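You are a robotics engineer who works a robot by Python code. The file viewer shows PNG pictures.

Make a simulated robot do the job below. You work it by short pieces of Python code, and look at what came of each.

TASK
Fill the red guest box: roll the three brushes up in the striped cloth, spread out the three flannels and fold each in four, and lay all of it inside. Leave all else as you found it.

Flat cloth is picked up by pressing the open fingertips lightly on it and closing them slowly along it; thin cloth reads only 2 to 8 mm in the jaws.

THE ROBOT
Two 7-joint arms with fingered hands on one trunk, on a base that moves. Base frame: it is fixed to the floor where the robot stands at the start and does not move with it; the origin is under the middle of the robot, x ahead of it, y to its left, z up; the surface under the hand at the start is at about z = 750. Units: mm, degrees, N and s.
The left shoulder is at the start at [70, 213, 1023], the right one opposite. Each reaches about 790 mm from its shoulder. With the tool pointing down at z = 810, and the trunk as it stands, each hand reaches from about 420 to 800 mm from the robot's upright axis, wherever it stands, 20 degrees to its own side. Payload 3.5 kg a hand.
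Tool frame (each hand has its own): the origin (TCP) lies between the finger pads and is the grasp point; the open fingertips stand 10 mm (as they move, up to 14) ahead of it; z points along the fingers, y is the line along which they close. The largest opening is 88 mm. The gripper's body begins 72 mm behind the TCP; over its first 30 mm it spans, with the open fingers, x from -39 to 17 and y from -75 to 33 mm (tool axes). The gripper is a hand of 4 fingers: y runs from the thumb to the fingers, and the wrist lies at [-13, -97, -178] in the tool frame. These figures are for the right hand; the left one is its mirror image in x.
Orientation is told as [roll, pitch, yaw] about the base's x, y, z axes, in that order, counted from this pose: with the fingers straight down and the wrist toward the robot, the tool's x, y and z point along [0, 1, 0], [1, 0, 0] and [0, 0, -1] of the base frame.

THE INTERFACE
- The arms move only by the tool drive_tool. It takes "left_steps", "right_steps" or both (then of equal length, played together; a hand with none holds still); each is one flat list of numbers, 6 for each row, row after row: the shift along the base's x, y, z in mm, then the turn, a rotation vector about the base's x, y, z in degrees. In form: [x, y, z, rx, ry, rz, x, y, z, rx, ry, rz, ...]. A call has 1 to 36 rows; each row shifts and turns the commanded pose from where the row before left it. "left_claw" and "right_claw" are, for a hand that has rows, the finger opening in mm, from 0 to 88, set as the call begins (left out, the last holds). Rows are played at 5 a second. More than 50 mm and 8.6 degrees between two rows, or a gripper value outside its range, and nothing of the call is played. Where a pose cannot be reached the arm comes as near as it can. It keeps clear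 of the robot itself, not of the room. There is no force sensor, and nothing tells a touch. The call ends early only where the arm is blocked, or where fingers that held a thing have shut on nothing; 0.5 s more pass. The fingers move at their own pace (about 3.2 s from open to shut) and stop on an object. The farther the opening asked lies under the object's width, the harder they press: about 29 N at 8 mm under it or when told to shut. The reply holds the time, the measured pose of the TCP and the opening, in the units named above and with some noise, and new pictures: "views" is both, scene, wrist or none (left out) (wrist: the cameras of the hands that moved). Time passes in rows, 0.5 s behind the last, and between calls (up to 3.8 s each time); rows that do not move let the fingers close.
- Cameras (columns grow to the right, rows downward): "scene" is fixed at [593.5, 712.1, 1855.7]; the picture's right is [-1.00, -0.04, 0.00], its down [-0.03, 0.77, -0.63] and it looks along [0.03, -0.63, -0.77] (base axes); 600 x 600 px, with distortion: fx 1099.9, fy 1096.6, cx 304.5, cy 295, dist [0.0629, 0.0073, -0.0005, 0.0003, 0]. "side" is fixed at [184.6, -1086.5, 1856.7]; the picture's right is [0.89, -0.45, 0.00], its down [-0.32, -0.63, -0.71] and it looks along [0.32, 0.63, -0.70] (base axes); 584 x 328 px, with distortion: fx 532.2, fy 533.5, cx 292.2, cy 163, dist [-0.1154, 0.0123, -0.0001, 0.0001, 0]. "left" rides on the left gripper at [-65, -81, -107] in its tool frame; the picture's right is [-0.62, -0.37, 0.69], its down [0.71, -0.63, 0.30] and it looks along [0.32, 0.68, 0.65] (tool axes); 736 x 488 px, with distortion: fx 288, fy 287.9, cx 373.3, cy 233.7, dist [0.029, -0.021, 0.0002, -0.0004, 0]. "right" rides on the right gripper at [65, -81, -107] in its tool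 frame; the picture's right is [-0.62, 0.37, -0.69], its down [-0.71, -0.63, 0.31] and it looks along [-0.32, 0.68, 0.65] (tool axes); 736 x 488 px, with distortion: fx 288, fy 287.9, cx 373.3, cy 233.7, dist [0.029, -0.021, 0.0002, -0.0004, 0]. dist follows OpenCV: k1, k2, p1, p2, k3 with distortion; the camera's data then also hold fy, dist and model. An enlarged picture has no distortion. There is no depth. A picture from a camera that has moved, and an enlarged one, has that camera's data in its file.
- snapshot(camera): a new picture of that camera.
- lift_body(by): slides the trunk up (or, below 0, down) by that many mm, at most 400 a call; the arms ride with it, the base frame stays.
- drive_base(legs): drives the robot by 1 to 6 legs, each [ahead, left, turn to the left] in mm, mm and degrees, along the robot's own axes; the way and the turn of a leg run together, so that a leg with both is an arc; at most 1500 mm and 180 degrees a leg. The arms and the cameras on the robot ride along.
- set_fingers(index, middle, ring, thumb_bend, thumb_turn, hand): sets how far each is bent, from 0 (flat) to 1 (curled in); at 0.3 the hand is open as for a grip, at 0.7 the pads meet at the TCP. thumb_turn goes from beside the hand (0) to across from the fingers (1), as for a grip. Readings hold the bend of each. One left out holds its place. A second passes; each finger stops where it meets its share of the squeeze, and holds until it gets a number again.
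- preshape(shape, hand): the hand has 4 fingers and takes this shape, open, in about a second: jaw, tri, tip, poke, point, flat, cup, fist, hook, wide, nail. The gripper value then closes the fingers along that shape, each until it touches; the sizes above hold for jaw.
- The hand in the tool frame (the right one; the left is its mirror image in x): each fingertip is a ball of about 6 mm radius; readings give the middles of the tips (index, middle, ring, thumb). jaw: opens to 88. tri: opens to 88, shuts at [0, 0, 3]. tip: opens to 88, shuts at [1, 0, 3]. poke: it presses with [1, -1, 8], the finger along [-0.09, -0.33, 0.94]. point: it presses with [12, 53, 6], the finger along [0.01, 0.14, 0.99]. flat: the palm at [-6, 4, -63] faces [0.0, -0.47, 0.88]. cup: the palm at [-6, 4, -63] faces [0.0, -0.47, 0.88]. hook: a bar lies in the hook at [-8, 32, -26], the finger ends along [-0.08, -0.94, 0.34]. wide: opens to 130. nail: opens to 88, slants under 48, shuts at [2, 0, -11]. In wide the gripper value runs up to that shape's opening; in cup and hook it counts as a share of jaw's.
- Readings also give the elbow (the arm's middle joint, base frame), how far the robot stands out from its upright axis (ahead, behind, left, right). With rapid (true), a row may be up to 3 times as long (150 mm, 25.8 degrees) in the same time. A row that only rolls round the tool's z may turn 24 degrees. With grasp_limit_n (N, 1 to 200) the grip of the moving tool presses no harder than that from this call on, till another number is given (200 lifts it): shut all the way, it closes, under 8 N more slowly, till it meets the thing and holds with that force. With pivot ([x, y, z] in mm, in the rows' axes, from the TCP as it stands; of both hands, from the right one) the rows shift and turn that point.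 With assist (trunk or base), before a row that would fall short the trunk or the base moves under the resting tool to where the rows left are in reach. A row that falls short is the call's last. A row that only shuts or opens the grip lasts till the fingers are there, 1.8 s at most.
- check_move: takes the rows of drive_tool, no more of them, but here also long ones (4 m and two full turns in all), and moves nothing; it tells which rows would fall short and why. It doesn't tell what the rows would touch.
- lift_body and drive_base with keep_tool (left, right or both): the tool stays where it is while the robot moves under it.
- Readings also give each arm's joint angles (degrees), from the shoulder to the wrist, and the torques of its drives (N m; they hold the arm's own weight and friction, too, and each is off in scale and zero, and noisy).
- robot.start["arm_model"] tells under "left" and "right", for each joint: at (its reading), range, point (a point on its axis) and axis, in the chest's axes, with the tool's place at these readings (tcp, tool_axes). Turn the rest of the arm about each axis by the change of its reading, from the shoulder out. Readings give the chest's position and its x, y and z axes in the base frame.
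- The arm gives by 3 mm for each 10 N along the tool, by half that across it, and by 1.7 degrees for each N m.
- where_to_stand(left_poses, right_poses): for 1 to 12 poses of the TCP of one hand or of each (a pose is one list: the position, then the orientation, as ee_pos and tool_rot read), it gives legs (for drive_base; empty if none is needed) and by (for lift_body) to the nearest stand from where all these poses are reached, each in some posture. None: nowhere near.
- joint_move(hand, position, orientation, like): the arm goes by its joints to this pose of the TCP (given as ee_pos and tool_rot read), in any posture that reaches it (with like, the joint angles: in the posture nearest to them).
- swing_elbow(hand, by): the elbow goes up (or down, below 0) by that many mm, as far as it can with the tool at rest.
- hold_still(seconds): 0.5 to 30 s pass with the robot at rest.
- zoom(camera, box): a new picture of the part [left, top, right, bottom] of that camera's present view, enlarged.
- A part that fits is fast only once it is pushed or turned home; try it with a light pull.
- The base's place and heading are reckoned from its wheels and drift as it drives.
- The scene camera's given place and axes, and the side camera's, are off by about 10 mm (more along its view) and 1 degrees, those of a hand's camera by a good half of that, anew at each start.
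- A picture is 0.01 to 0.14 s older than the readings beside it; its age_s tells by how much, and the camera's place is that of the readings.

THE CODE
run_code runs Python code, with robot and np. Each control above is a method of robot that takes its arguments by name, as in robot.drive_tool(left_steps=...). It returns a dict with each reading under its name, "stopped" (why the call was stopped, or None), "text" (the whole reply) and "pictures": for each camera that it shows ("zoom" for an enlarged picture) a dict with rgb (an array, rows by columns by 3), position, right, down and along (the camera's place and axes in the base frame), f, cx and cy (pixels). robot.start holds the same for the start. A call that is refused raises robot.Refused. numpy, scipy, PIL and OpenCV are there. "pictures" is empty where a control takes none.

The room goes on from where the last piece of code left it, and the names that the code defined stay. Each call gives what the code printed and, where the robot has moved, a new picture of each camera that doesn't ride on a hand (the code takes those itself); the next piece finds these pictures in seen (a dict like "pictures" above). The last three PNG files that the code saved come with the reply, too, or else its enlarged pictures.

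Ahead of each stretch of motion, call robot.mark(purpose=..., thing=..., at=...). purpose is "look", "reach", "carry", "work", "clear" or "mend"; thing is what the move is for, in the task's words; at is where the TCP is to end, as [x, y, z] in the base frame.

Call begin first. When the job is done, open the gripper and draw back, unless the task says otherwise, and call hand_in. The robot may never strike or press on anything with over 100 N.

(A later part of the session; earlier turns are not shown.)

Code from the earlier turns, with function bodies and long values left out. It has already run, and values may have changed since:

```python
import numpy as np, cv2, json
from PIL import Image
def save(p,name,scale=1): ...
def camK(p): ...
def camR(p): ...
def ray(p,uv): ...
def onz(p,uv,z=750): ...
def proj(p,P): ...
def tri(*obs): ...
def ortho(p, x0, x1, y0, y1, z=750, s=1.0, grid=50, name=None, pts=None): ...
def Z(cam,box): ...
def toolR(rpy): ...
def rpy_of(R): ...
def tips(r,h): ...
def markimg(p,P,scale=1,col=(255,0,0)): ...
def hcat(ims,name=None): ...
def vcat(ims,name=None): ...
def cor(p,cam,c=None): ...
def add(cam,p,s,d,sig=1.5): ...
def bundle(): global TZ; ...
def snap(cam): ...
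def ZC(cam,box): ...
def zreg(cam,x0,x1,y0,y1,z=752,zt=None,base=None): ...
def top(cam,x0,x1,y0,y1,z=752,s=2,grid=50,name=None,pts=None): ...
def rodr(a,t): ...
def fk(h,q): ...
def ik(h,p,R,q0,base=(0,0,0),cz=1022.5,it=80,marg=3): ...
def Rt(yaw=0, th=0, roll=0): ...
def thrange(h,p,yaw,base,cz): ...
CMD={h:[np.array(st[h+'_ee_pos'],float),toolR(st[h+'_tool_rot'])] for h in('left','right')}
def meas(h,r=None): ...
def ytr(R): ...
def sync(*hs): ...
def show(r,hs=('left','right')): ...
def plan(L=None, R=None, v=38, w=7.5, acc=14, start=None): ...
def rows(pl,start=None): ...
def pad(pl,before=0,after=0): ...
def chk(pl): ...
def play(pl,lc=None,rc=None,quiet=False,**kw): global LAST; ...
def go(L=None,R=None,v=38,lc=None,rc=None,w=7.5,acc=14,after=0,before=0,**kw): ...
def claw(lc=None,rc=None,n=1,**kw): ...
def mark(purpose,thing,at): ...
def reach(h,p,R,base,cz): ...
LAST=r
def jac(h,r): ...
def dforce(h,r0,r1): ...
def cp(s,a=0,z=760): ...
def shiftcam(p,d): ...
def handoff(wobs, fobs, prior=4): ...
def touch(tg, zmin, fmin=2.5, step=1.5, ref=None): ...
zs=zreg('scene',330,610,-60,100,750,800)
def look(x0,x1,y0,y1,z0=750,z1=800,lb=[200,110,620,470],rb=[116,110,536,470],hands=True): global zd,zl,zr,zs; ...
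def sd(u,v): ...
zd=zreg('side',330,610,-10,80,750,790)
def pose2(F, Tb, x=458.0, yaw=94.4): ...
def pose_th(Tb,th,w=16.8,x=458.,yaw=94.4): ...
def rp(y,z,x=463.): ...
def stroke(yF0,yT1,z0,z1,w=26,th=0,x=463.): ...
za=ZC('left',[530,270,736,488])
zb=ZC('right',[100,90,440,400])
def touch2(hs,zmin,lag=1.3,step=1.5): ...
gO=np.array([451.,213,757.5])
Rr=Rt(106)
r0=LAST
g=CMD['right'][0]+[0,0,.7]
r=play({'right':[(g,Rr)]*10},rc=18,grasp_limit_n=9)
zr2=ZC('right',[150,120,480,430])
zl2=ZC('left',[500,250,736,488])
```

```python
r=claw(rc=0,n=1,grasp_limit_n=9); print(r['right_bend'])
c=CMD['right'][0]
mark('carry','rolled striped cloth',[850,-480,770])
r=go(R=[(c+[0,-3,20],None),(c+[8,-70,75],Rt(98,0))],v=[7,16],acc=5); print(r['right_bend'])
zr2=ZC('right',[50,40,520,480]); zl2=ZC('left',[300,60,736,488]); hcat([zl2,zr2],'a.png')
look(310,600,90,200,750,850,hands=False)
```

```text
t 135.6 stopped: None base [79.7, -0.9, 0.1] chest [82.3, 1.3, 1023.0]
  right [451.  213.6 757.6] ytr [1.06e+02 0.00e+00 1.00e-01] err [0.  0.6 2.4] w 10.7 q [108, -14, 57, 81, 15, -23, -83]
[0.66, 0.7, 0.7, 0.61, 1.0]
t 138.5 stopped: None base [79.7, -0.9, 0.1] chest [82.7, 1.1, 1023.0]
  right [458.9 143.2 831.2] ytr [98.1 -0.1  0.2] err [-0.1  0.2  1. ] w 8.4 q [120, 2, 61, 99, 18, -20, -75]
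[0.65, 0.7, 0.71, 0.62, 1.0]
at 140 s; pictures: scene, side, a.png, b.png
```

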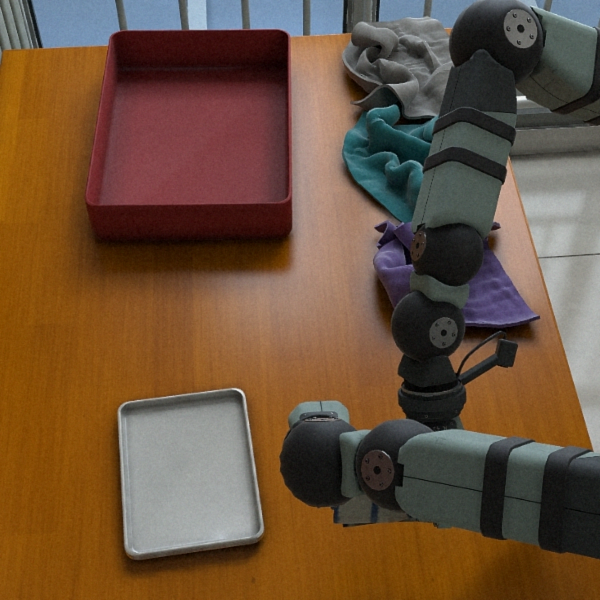

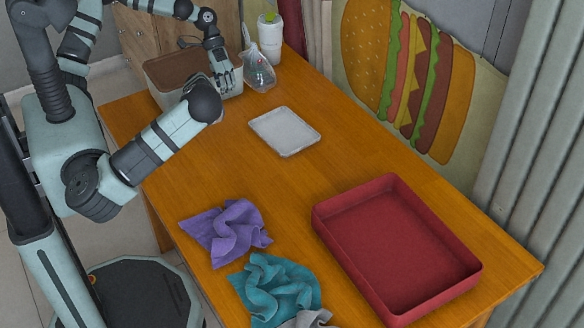

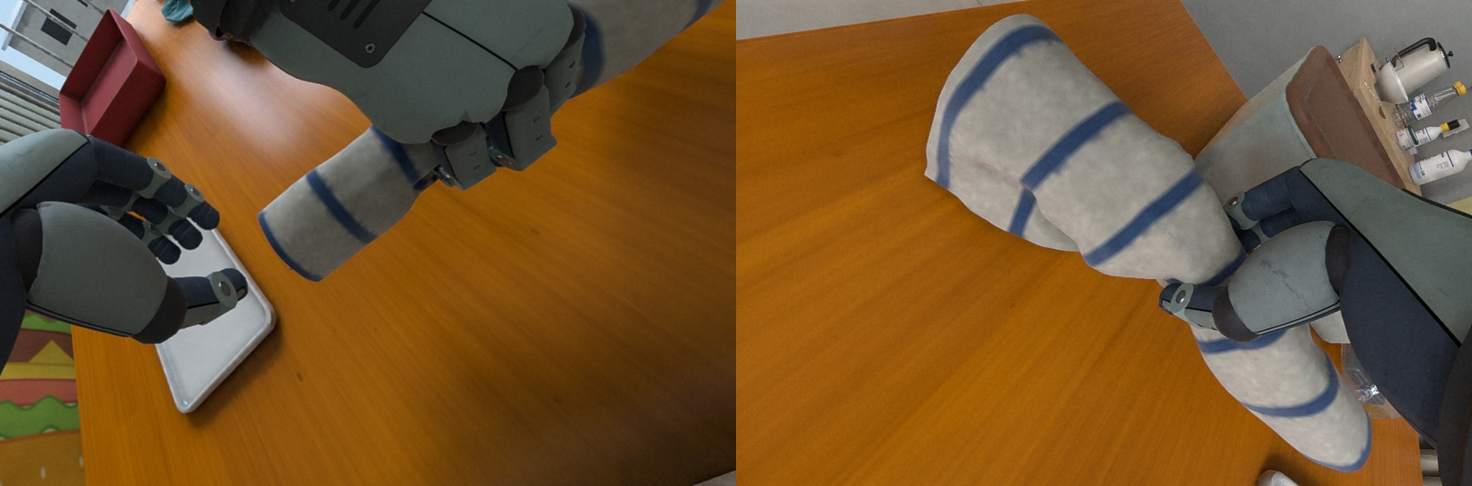

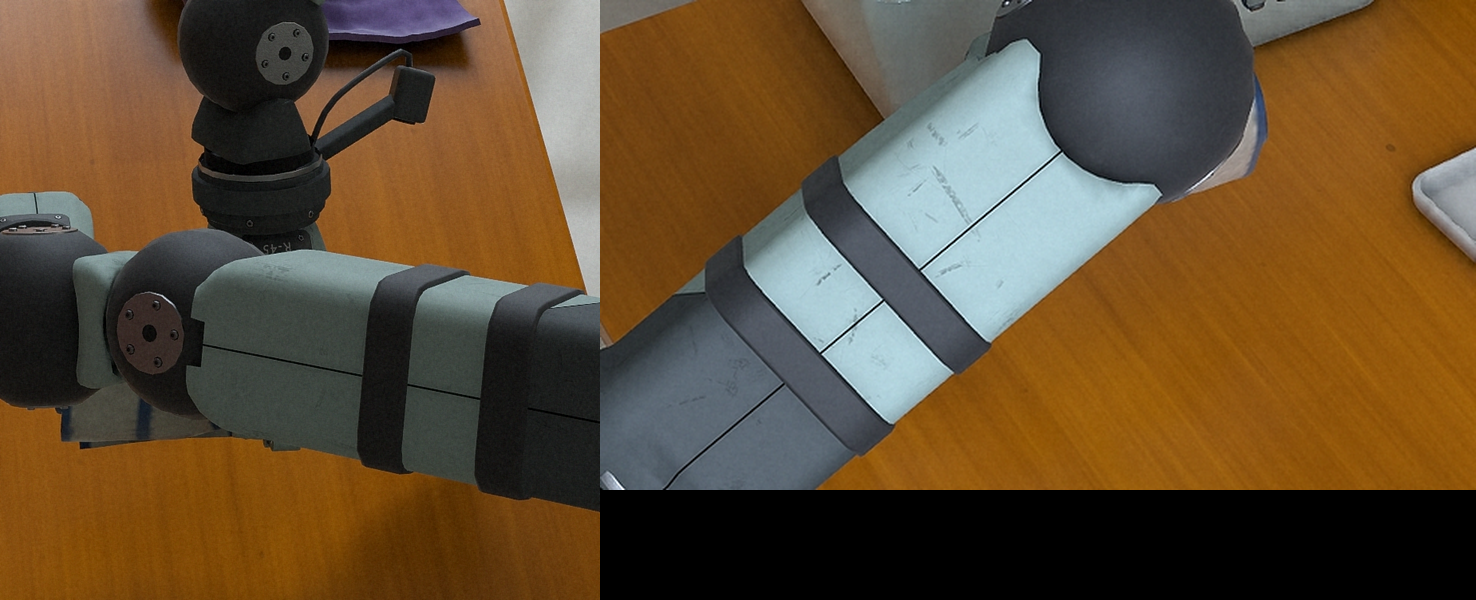

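```python
pl=plan(R=[([500,10,868],Rt(72)),([610,-210,892],Rt(8,-6))],v=30,acc=7,w=6.5); chk(pl)
r=play(pl)
r=robot.drive_base(legs=[[25,-190,0]]); LAST=r; sync(); show(r)
zr2=ZC('right',[50,20,560,488]); save(zr2,'a.png')
look(560,720,-560,-240,820,920,hands=False)
```

```text
19 rows: every row is in reach
right fingertips at the last pose, as now bent (base frame): [[619.0, -203.0, 889.0], [616.0, -218.0, 890.0], [616.0, -233.0, 893.0], [594.0, -212.0, 888.0]]
t 144.3 stopped: None base [79.7, -0.9, 0.1] chest [82.3, -0.2, 1022.4]
  right [ 610.4 -209.7  892.6] ytr [ 7.9 -6.  -0.1] err [0.4 0.3 0.6] w 2.0 q [140, 45, 45, 117, 46, 11, -31]
t 151.3 stopped: None base [103.5, -194.7, -0.0] chest [106.6, -191.7, 1022.4]
  left [600.2 -33.9 914.6] ytr [-85.8  -0.1   0. ] err [0. 0. 0.] w 22.0 q [142, 34, 28, 96, 9, -50, -90]
  right [ 633.8 -402.1  892.9] ytr [ 7.8 -6.   0. ] err [0. 0. 0.] w 2.0 q [140, 45, 45, 117, 46, 11, -31]
at 152 s; pictures: scene, side, a.png, b.png
```

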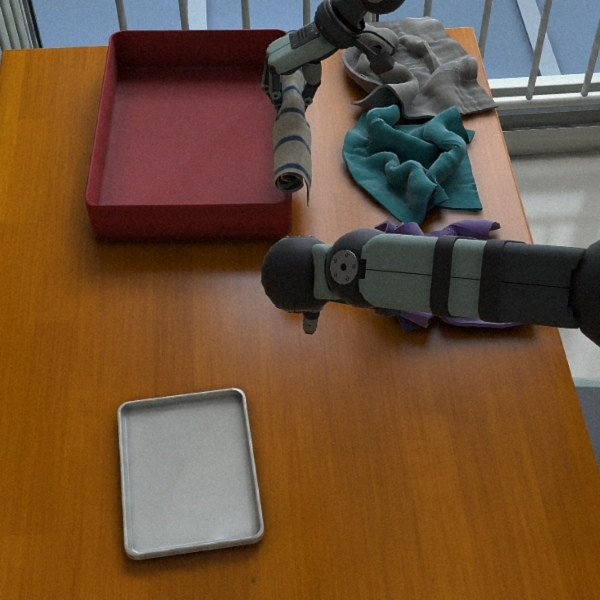

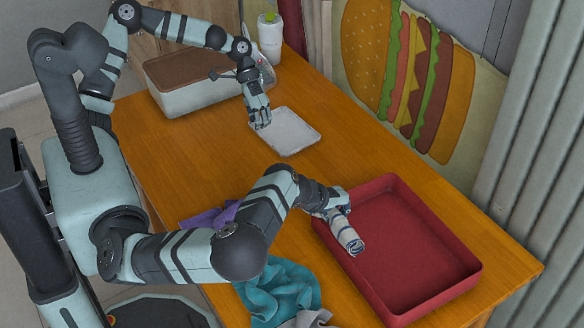

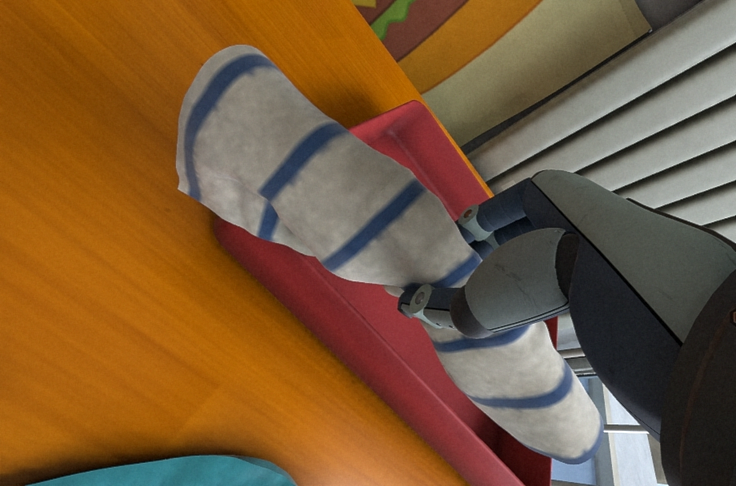

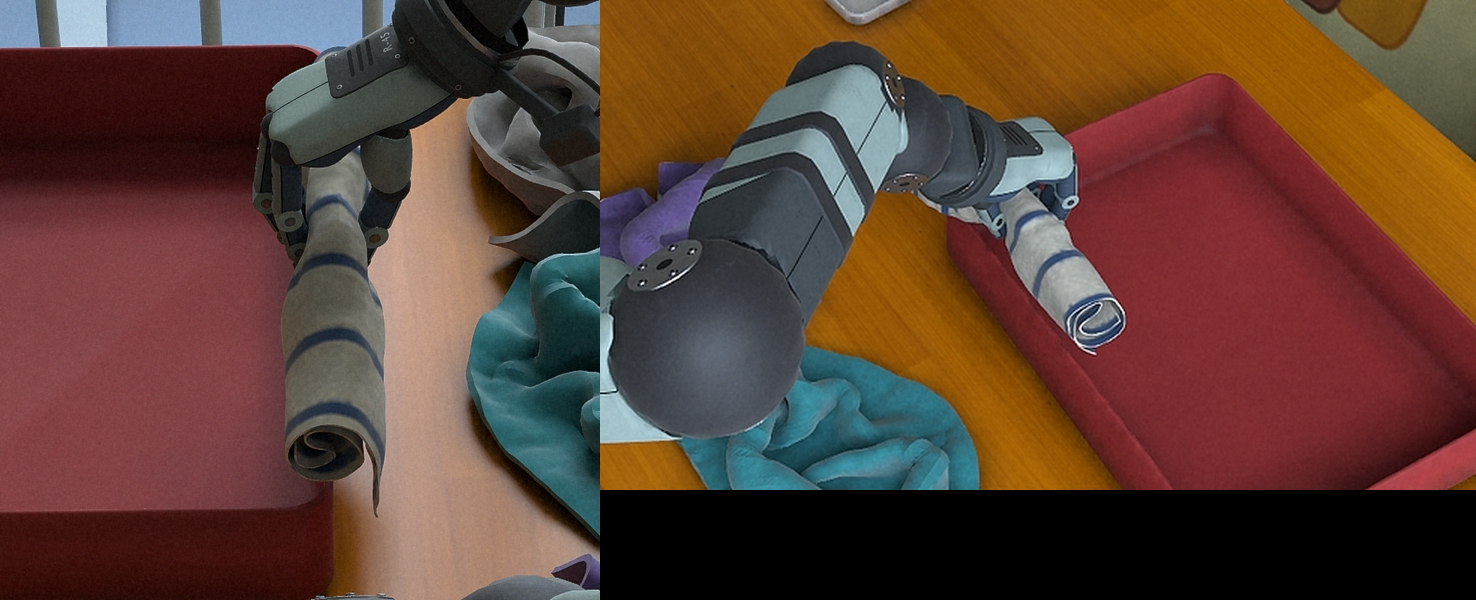

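```python
za=ZC('scene',[265,160,325,220]); zb=ZC('side',[335,230,380,265]); hcat([za,zb],'a.png')
T=tips(LAST,'right'); TL=tips(LAST,'left')
zc=ZC('scene',[255,50,335,130]); ze=ZC('side',[235,95,290,140]); zf=ZC('scene',[280,290,340,350]); hcat([markimg(zc,T),markimg(zf,TL),markimg(ze,TL)],'b.png')
print('left end',tri((zs,(327,452)),(zr2,(222,75))),'right end',tri((zd,sd(1095,322)),(zr2,(592,452))))
hcat([top('right',600,940,-700,-260,z=816,s=1.6),top('scene',600,940,-700,-260,z=816,s=1.6)],'c.png')
```

```text
left end (array([ 626.90135337, -272.74446347,  878.86532802]), [2.7, 2.7]) right end (array([ 620.61845181, -525.32648253,  918.10711117]), [0.0, 0.0])
at 152 s; pictures: a.png, b.png, c.png
```

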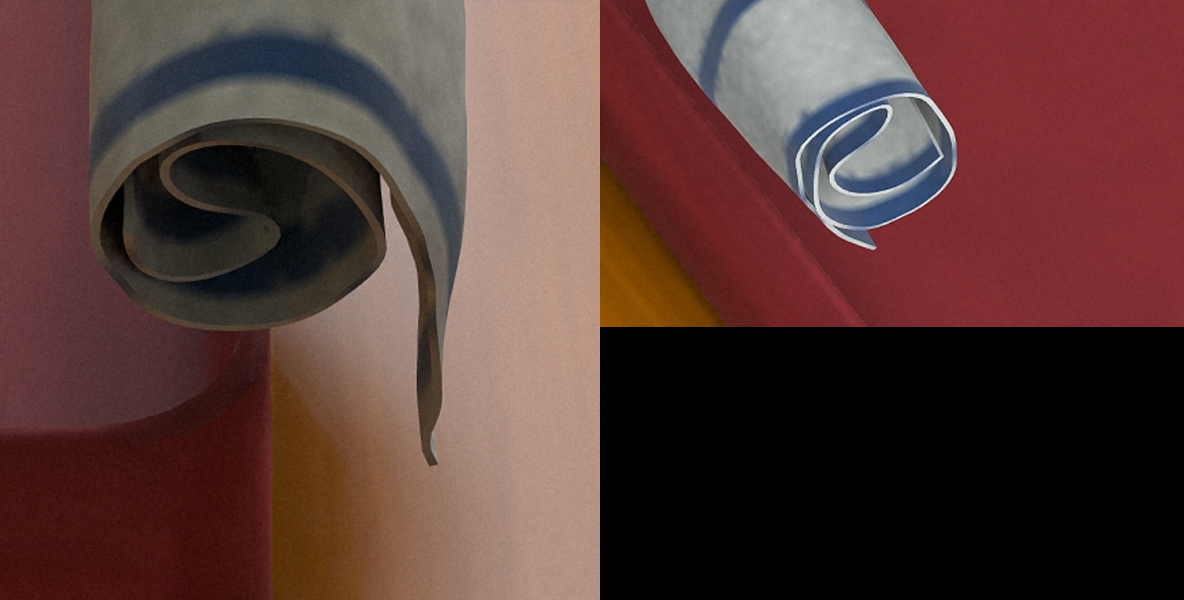

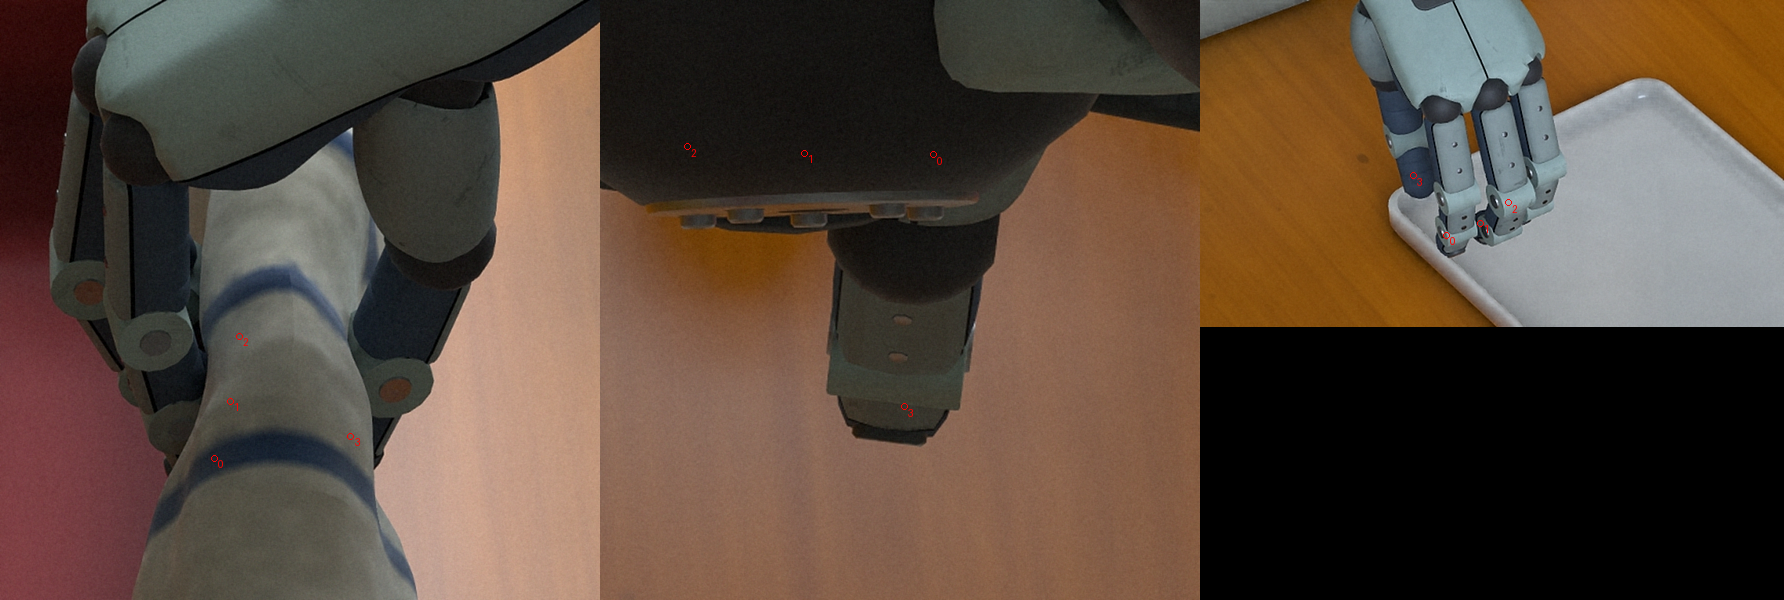

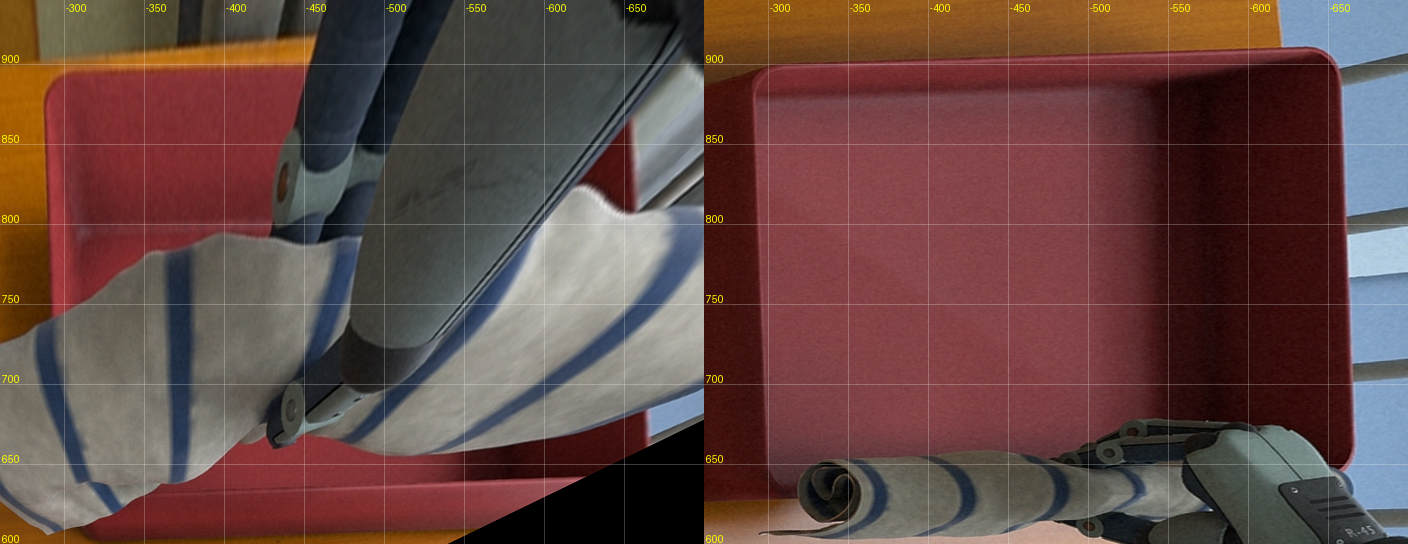

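```python
for base in((-40,70,0),(-70,90,0),(-20,110,0)):
  for cz in(1022,1100):
    out=[]
    for p,th in(([610,30,820],0),([345,30,768],0),([400,30,758],-5),([410,30,795],60),([470,30,770],50),([630,30,770],0)):
        e,q,el=reach('right',p,Rt(0,th),base,cz); out.append((e,q[1],q[3],q[4],q[5]))
    print(base,cz,out)
print(reach('left',[300,420,990],Rt(-15),(-40,70,0),1022),reach('left',[330,380,990],Rt(0),(-40,70,0),1022))
zb=ZC('side',[130,25,260,125]); save(zb,'a.png',1.5)
```

```text
(-40, 70, 0) 1022 [(0.1, 1, 65, 47, -2), (0.1, -3, 133, 64, 25), (0.0, 0, 124, 63, 31), (0.0, -10, 57, 63, -67), (0.2, -14, 42, 57, -65), (0.0, -2, 55, 44, -2)]
(-40, 70, 0) 1100 [(0.2, 0, 62, 43, 4), (0.2, -7, 125, 66, 37), (0.0, -2, 115, 62, 42), (0.0, -11, 52, 58, -61), (0.1, -16, 34, 52, -63), (0.3, -5, 47, 39, 2)]
(-70, 90, 0) 1022 [(0.0, 0, 55, 45, -7), (0.1, 5, 130, 61, 26), (0.0, 7, 120, 58, 32), (0.0, -14, 45, 59, -79), (0.2, -17, 27, 47, -79), (0.0, -5, 41, 42, -9)]
(-70, 90, 0) 1100 [(0.1, -1, 51, 40, -2), (0.2, 2, 122, 60, 38), (0.0, 5, 112, 55, 42), (0.0, -14, 38, 54, -74), (0.3, -17, 17, 35, -78), (0.1, -8, 29, 36, -8)]
(-20, 110, 0) 1022 [(0.1, 9, 78, 47, 2), (3.1, 8, 141, 81, 29), (0.0, 5, 133, 63, 36), (0.1, 1, 72, 63, -58), (0.1, -2, 60, 59, -53), (0.0, 7, 69, 42, 4)]
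(-20, 110, 0) 1100 [(0.0, 8, 75, 42, 9), (0.0, -5, 134, 67, 43), (0.0, 3, 124, 63, 48), (0.0, 0, 67, 58, -52), (0.2, -4, 54, 54, -48), (0.1, 5, 63, 37, 8)]
(60.3, [167, 77, 52, 123, 81, -19, -58], [66, 565, 1105]) (26.1, [167, 68, 53, 131, 81, -13, -31], [76, 547, 1148])
at 152 s; pictures: a.png
```

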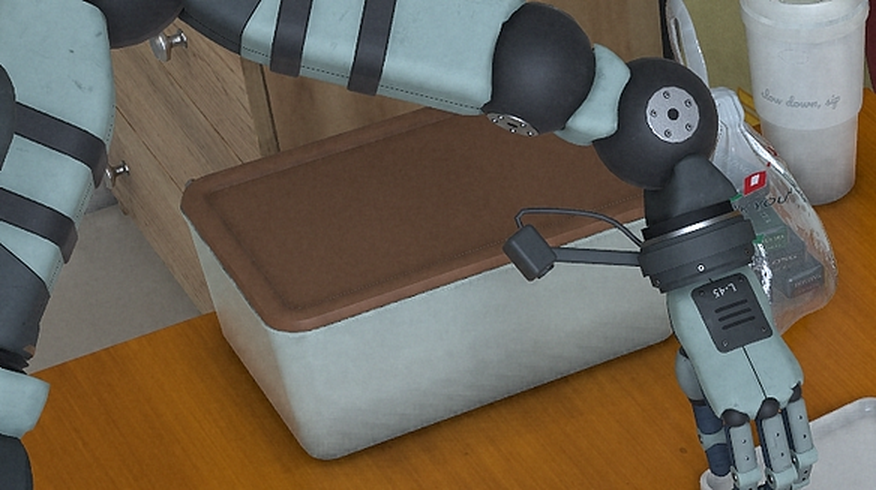

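```python
D=snap('side'); print('cabinet foot',onz(D,(161,71),0).round(0),onz(D,(145,56),0).round(0))
mark('mend','striped cloth',[575,30,762])
r=robot.drive_base(legs=[[-143,265,0]]); LAST=r; sync(); show(r)
Rh=rodr([1,0,0],np.radians(6))@Rt(9,-4)
pl=plan(R=[([570,-20,880],Rh),([612,30,835],Rh)],L=[([380,265,950],Rt(-78)),([300,295,960],Rt(-70))],v=26,acc=8); chk(pl)
r=play(pl)
za=zreg('scene',560,660,140,180,760,860); zb=zreg('side',560,660,-120,-80,760,860); hcat([za,zb],'a.png')
```

```text
cabinet foot [ 689. 1703.    0.] [ 646. 1918.    0.]
t 162.8 stopped: None base [-36.8, 76.2, -0.4] chest [-33.7, 74.2, 1022.5]
  left [460.7 230.1 914.4] ytr [-86.   -0.2  -0. ] err [0. 0. 0.] w 22.0 q [142, 34, 28, 96, 9, -50, -90]
  right [ 492.4 -138.8  892.8] ytr [ 7.6 -6.  -0.1] err [0. 0. 0.] w 2.0 q [140, 45, 45, 117, 46, 11, -31]
13 rows: every row is in reach
left fingertips at the last pose, as now bent (base frame): [[301.0, 277.0, 956.0], [314.0, 282.0, 956.0], [327.0, 287.0, 960.0], [294.0, 312.0, 958.0]]
right fingertips at the last pose, as now bent (base frame): [[619.0, 36.0, 832.0], [617.0, 22.0, 830.0], [616.0, 7.0, 831.0], [595.0, 28.0, 829.0]]
t 166.9 stopped: None base [-36.9, 76.2, -0.4] chest [-33.5, 75.3, 1022.4]
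  left [300.2 295.4 960. ] ytr [-70.   -0.2   0.1] err [0.2 0.4 0. ] w 22.0 q [170, 74, 44, 132, 59, -40, -86]
  right [612.5  30.1 834.7] ytr [ 8.5 -5.   6.1] err [ 0.5  0.1 -0.3] w 2.0 q [116, 11, 50, 77, 35, 3, -25]
at 167 s; pictures: scene, side, a.png
```

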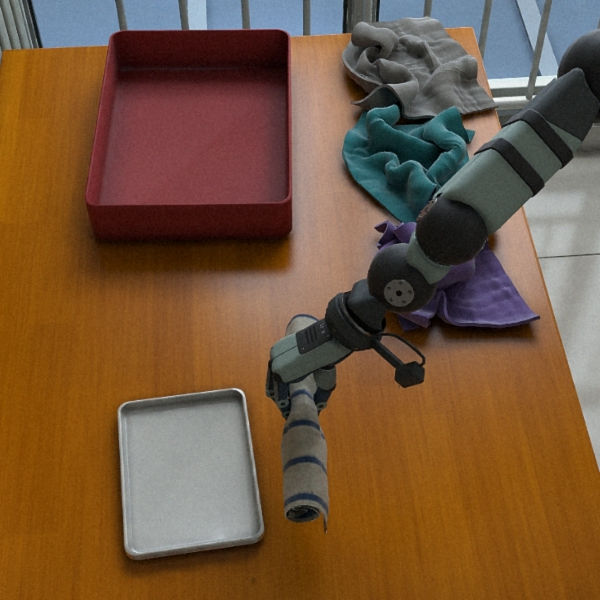

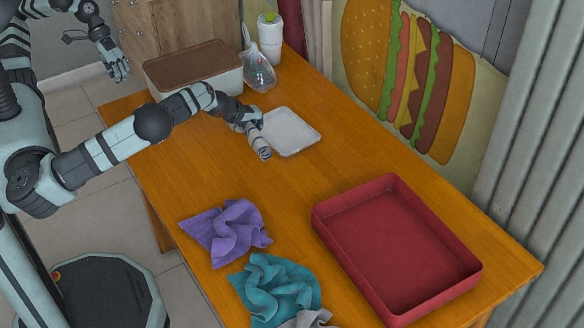

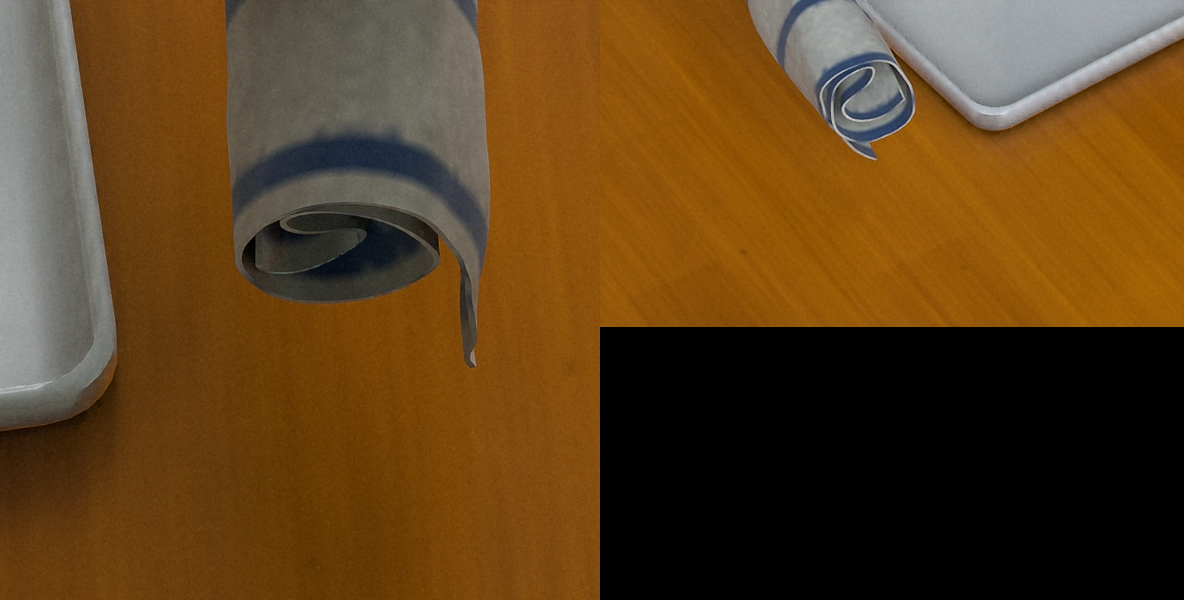

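```python
Rh=Rt(8,0)
r=go(R=[([603,30,798],None),([575,30,774],Rh),([566,30,764],Rh)],v=[14,12,8],acc=6); touch2(['right'],752,lag=1.4)
print(tips(LAST,'right').round(1))
def ends(x0,x1,yl=158,yr=-97,z1=790,name='a.png'):
    global za,zb,zc
    za=zreg('scene',x0,x1,yl-15,yl+15,750,z1); zb=zreg('side',x0,x1,yr-15,yr+15,750,z1)
    hcat([za,Image.fromarray(zb['rgb']).resize((876,490),Image.LANCZOS)],name)
ends(520,620)
```

```text
t 169.4 stopped: None base [-36.9, 76.2, -0.4] chest [-33.7, 75.4, 1022.5]
  right [565.7  30.2 764.5] ytr [ 8.2 -0.1  0.1] err [-0.3  0.2  0.5] w 2.0 q [111, 8, 49, 84, 40, 10, -21]
{'right': (764.0, 0.5)}
{'right': (762.5, 1.0)}
{'right': (761.0, 2.0)}
[[571.7  35.8 758.6]
 [569.5  20.6 758.9]
 [568.8   6.2 761.7]
 [548.1  27.1 759.2]]
at 170 s; pictures: scene, side, a.png
```

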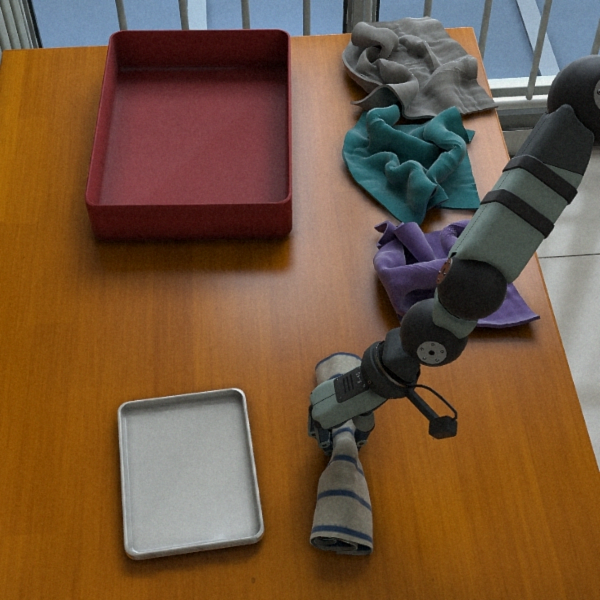

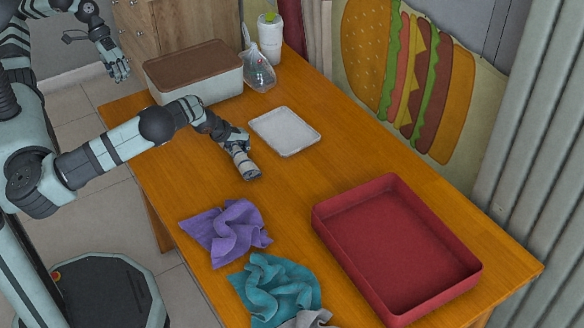

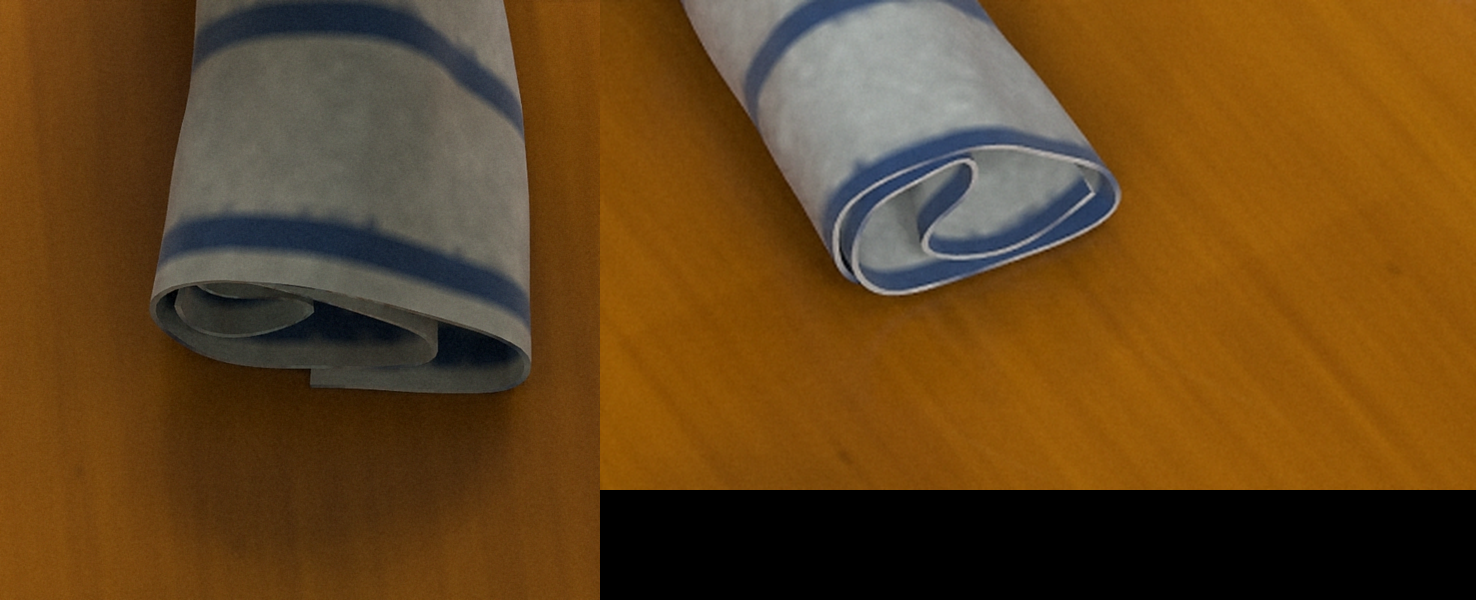

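```python
r=claw(rc=54,n=1,quiet=True)
R0_=Rt(0,0); Y=37
mark('mend','striped cloth',[445,Y,772])
W=[([566,31,785],Rh),([585,Y,812],R0_),([620,Y,800],R0_),([620,Y,772],R0_),([600,Y,771],R0_),([575,Y,772],R0_),([450,Y,771.5],R0_)]
pl=plan(R=W,v=[12,18,16,11,8,8,10],acc=7)
r=play({'right':pl['right'][:3]},quiet=True); r=play({'right':pl['right'][3:]},rc=26); print(tips(r,'right').round(1))
ends(430,600); top('scene',330,640,-130,190,z=755,s=2,name='b.png')
```

```text
t 179.0 stopped: None base [-36.9, 76.2, -0.4] chest [-34.4, 75.3, 1021.5]
  right [449.6  37.4 771.8] ytr [-0.2 -0.1  0.1] err [-0.4  0.4  0.3] w 25.8 q [118, 7, 55, 112, 59, 22, 12]
[[468.9  42.4 768.4]
 [468.   28.  768.6]
 [469.5  14.2 771.4]
 [429.7  37.7 769.3]]
at 179 s; pictures: scene, side, a.png, b.png
```

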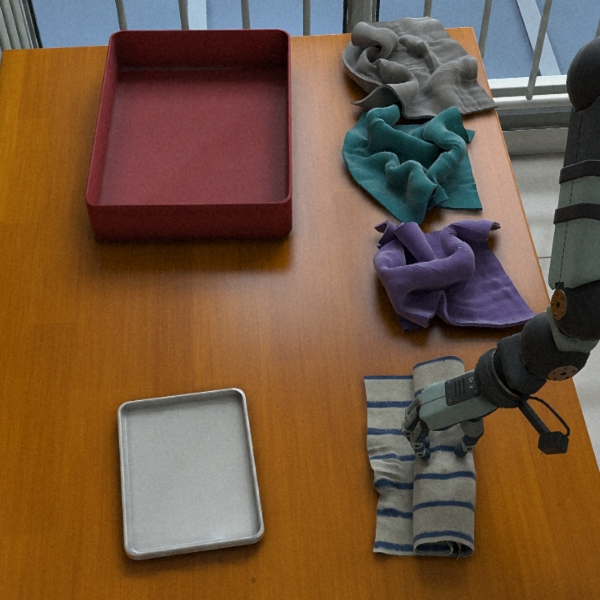

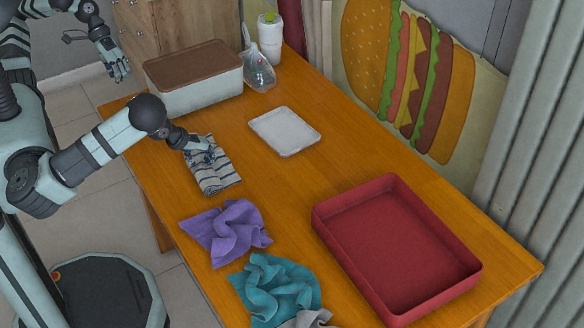

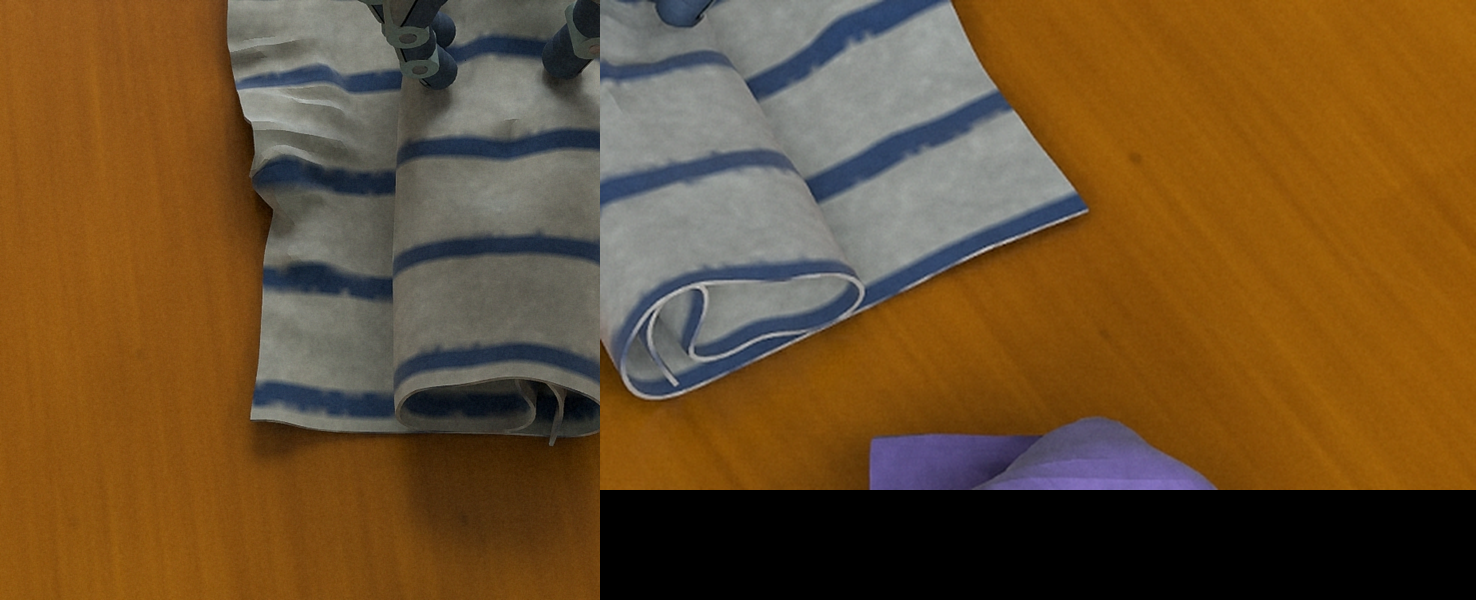

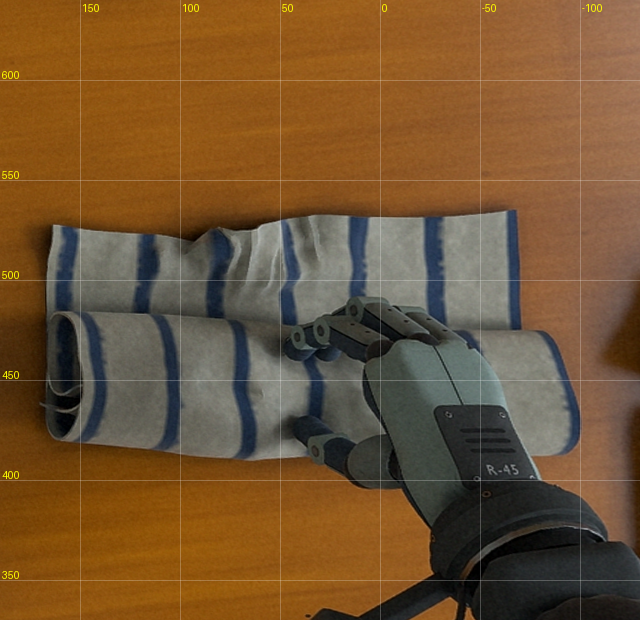

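```python
mark('mend','striped cloth',[602,Y,760])
r=go(R=[([455,Y,790],None),([495,Y,795],None),([512,Y,780],None),([512,Y,760],None)],v=[12,16,12,8],acc=7,rc=4); touch2(['right'],754,lag=1.2)
c=CMD['right'][0]; zt=c[2]
mark('mend','striped cloth',[470,Y,772])
r=go(R=[(c+[90,0,0],None)],v=14,acc=5)
r=go(R=[(c+[90,0,18],None),([590,Y,795],None)],v=12,acc=7,rc=26,after=1)
ends(490,640); top('scene',400,660,-130,190,z=755,s=2,name='b.png')
```

```text
t 181.5 stopped: None base [-36.9, 76.2, -0.4] chest [-34.1, 75.4, 1021.8]
  right [512.5  37.1 760.1] ytr [-0.1 -0.1  0.1] err [0.5 0.1 0.1] w 4.3 q [113, 7, 52, 96, 52, 18, -2]
{'right': (760.0, 0.1)}
{'right': (758.5, 1.2)}
{'right': (757.0, 2.7)}
t 185.3 stopped: None base [-36.9, 76.2, -0.4] chest [-35.5, 75.8, 1021.9]
  right [602.1  37.5 760.5] ytr [ 0.  -0.3  0.1] err [0.1 0.5 3.5] w 5.5 q [107, 0, 48, 68, 44, 5, -17]
t 186.9 stopped: None base [-36.9, 76.2, -0.4] chest [-34.0, 75.6, 1021.5]
  right [589.9  37.8 794.3] ytr [-0.1 -0.1  0.1] err [-0.1  0.8 -0.7] w 26.4 q [112, 3, 52, 74, 48, 5, -15]
at 187 s; pictures: scene, side, a.png, b.png
```

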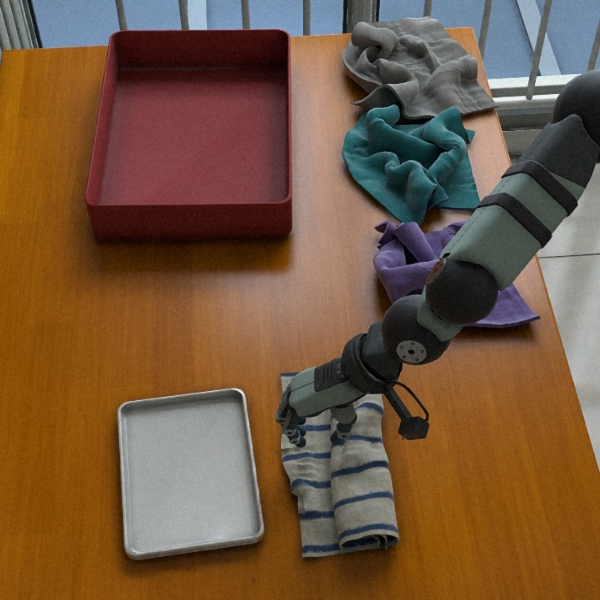

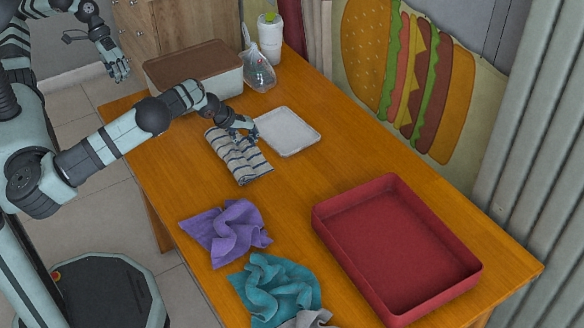

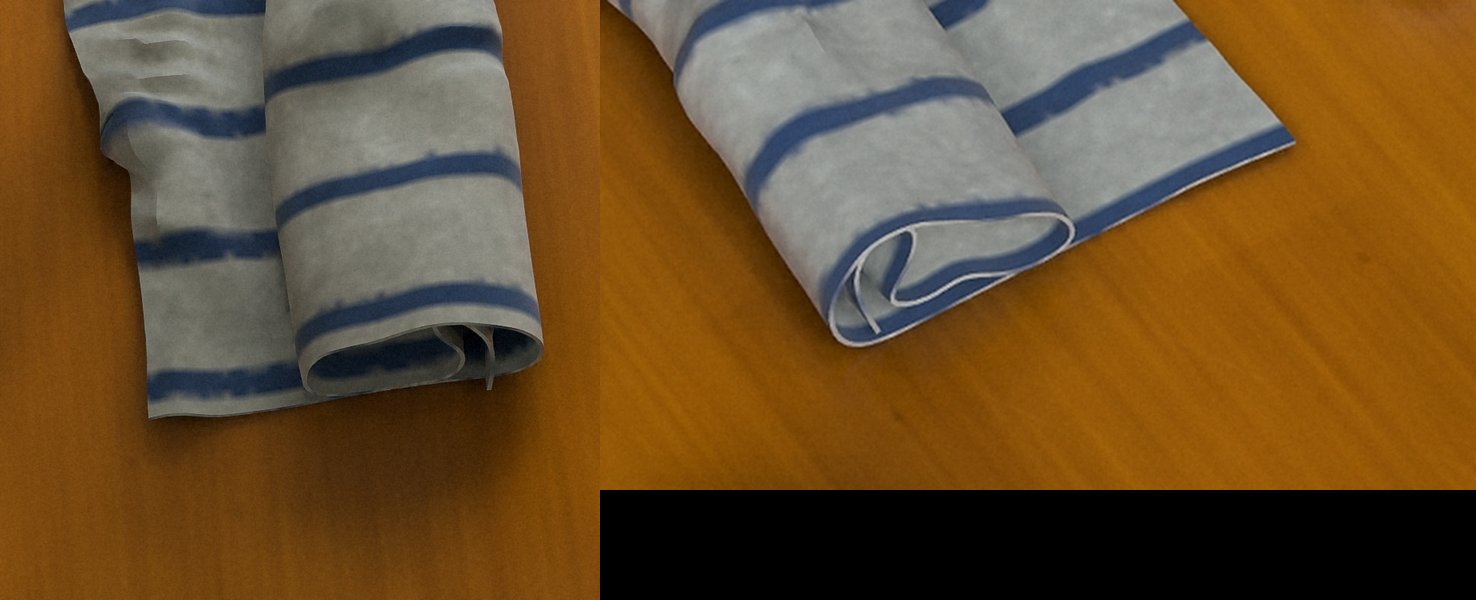

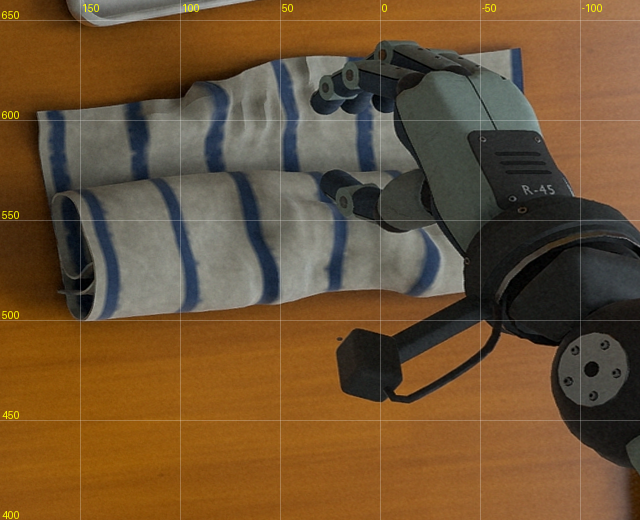

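```python
def xp(x,z,y0=54,yaw=4.5): return np.array([x,y0+(x-588)*np.tan(np.radians(yaw)),z])
R5=Rt(4.5,-1)
mark('mend','striped cloth',xp(450,770.5))
r=go(R=[(xp(588,785),R5),(xp(585,770.5),R5),(xp(450,770),R5)],v=[12,8,10],acc=6); print(tips(r,'right').round(1))
ends(420,580,165,-85); top('scene',380,660,-130,190,z=755,s=2,name='b.png')
```

```text
t 191.1 stopped: None base [-36.9, 76.2, -0.4] chest [-34.3, 75.5, 1021.5]
  right [450.8  42.5 769.6] ytr [ 4.5 -0.8 -0.1] err [ 0.8 -0.6 -0.4] w 26.1 q [118, 8, 54, 112, 55, 24, 6]
[[469.7  49.4 767.7]
 [470.4  34.6 765.7]
 [471.4  20.9 769.9]
 [430.8  40.7 766.6]]
at 191 s; pictures: scene, side, a.png, b.png
```

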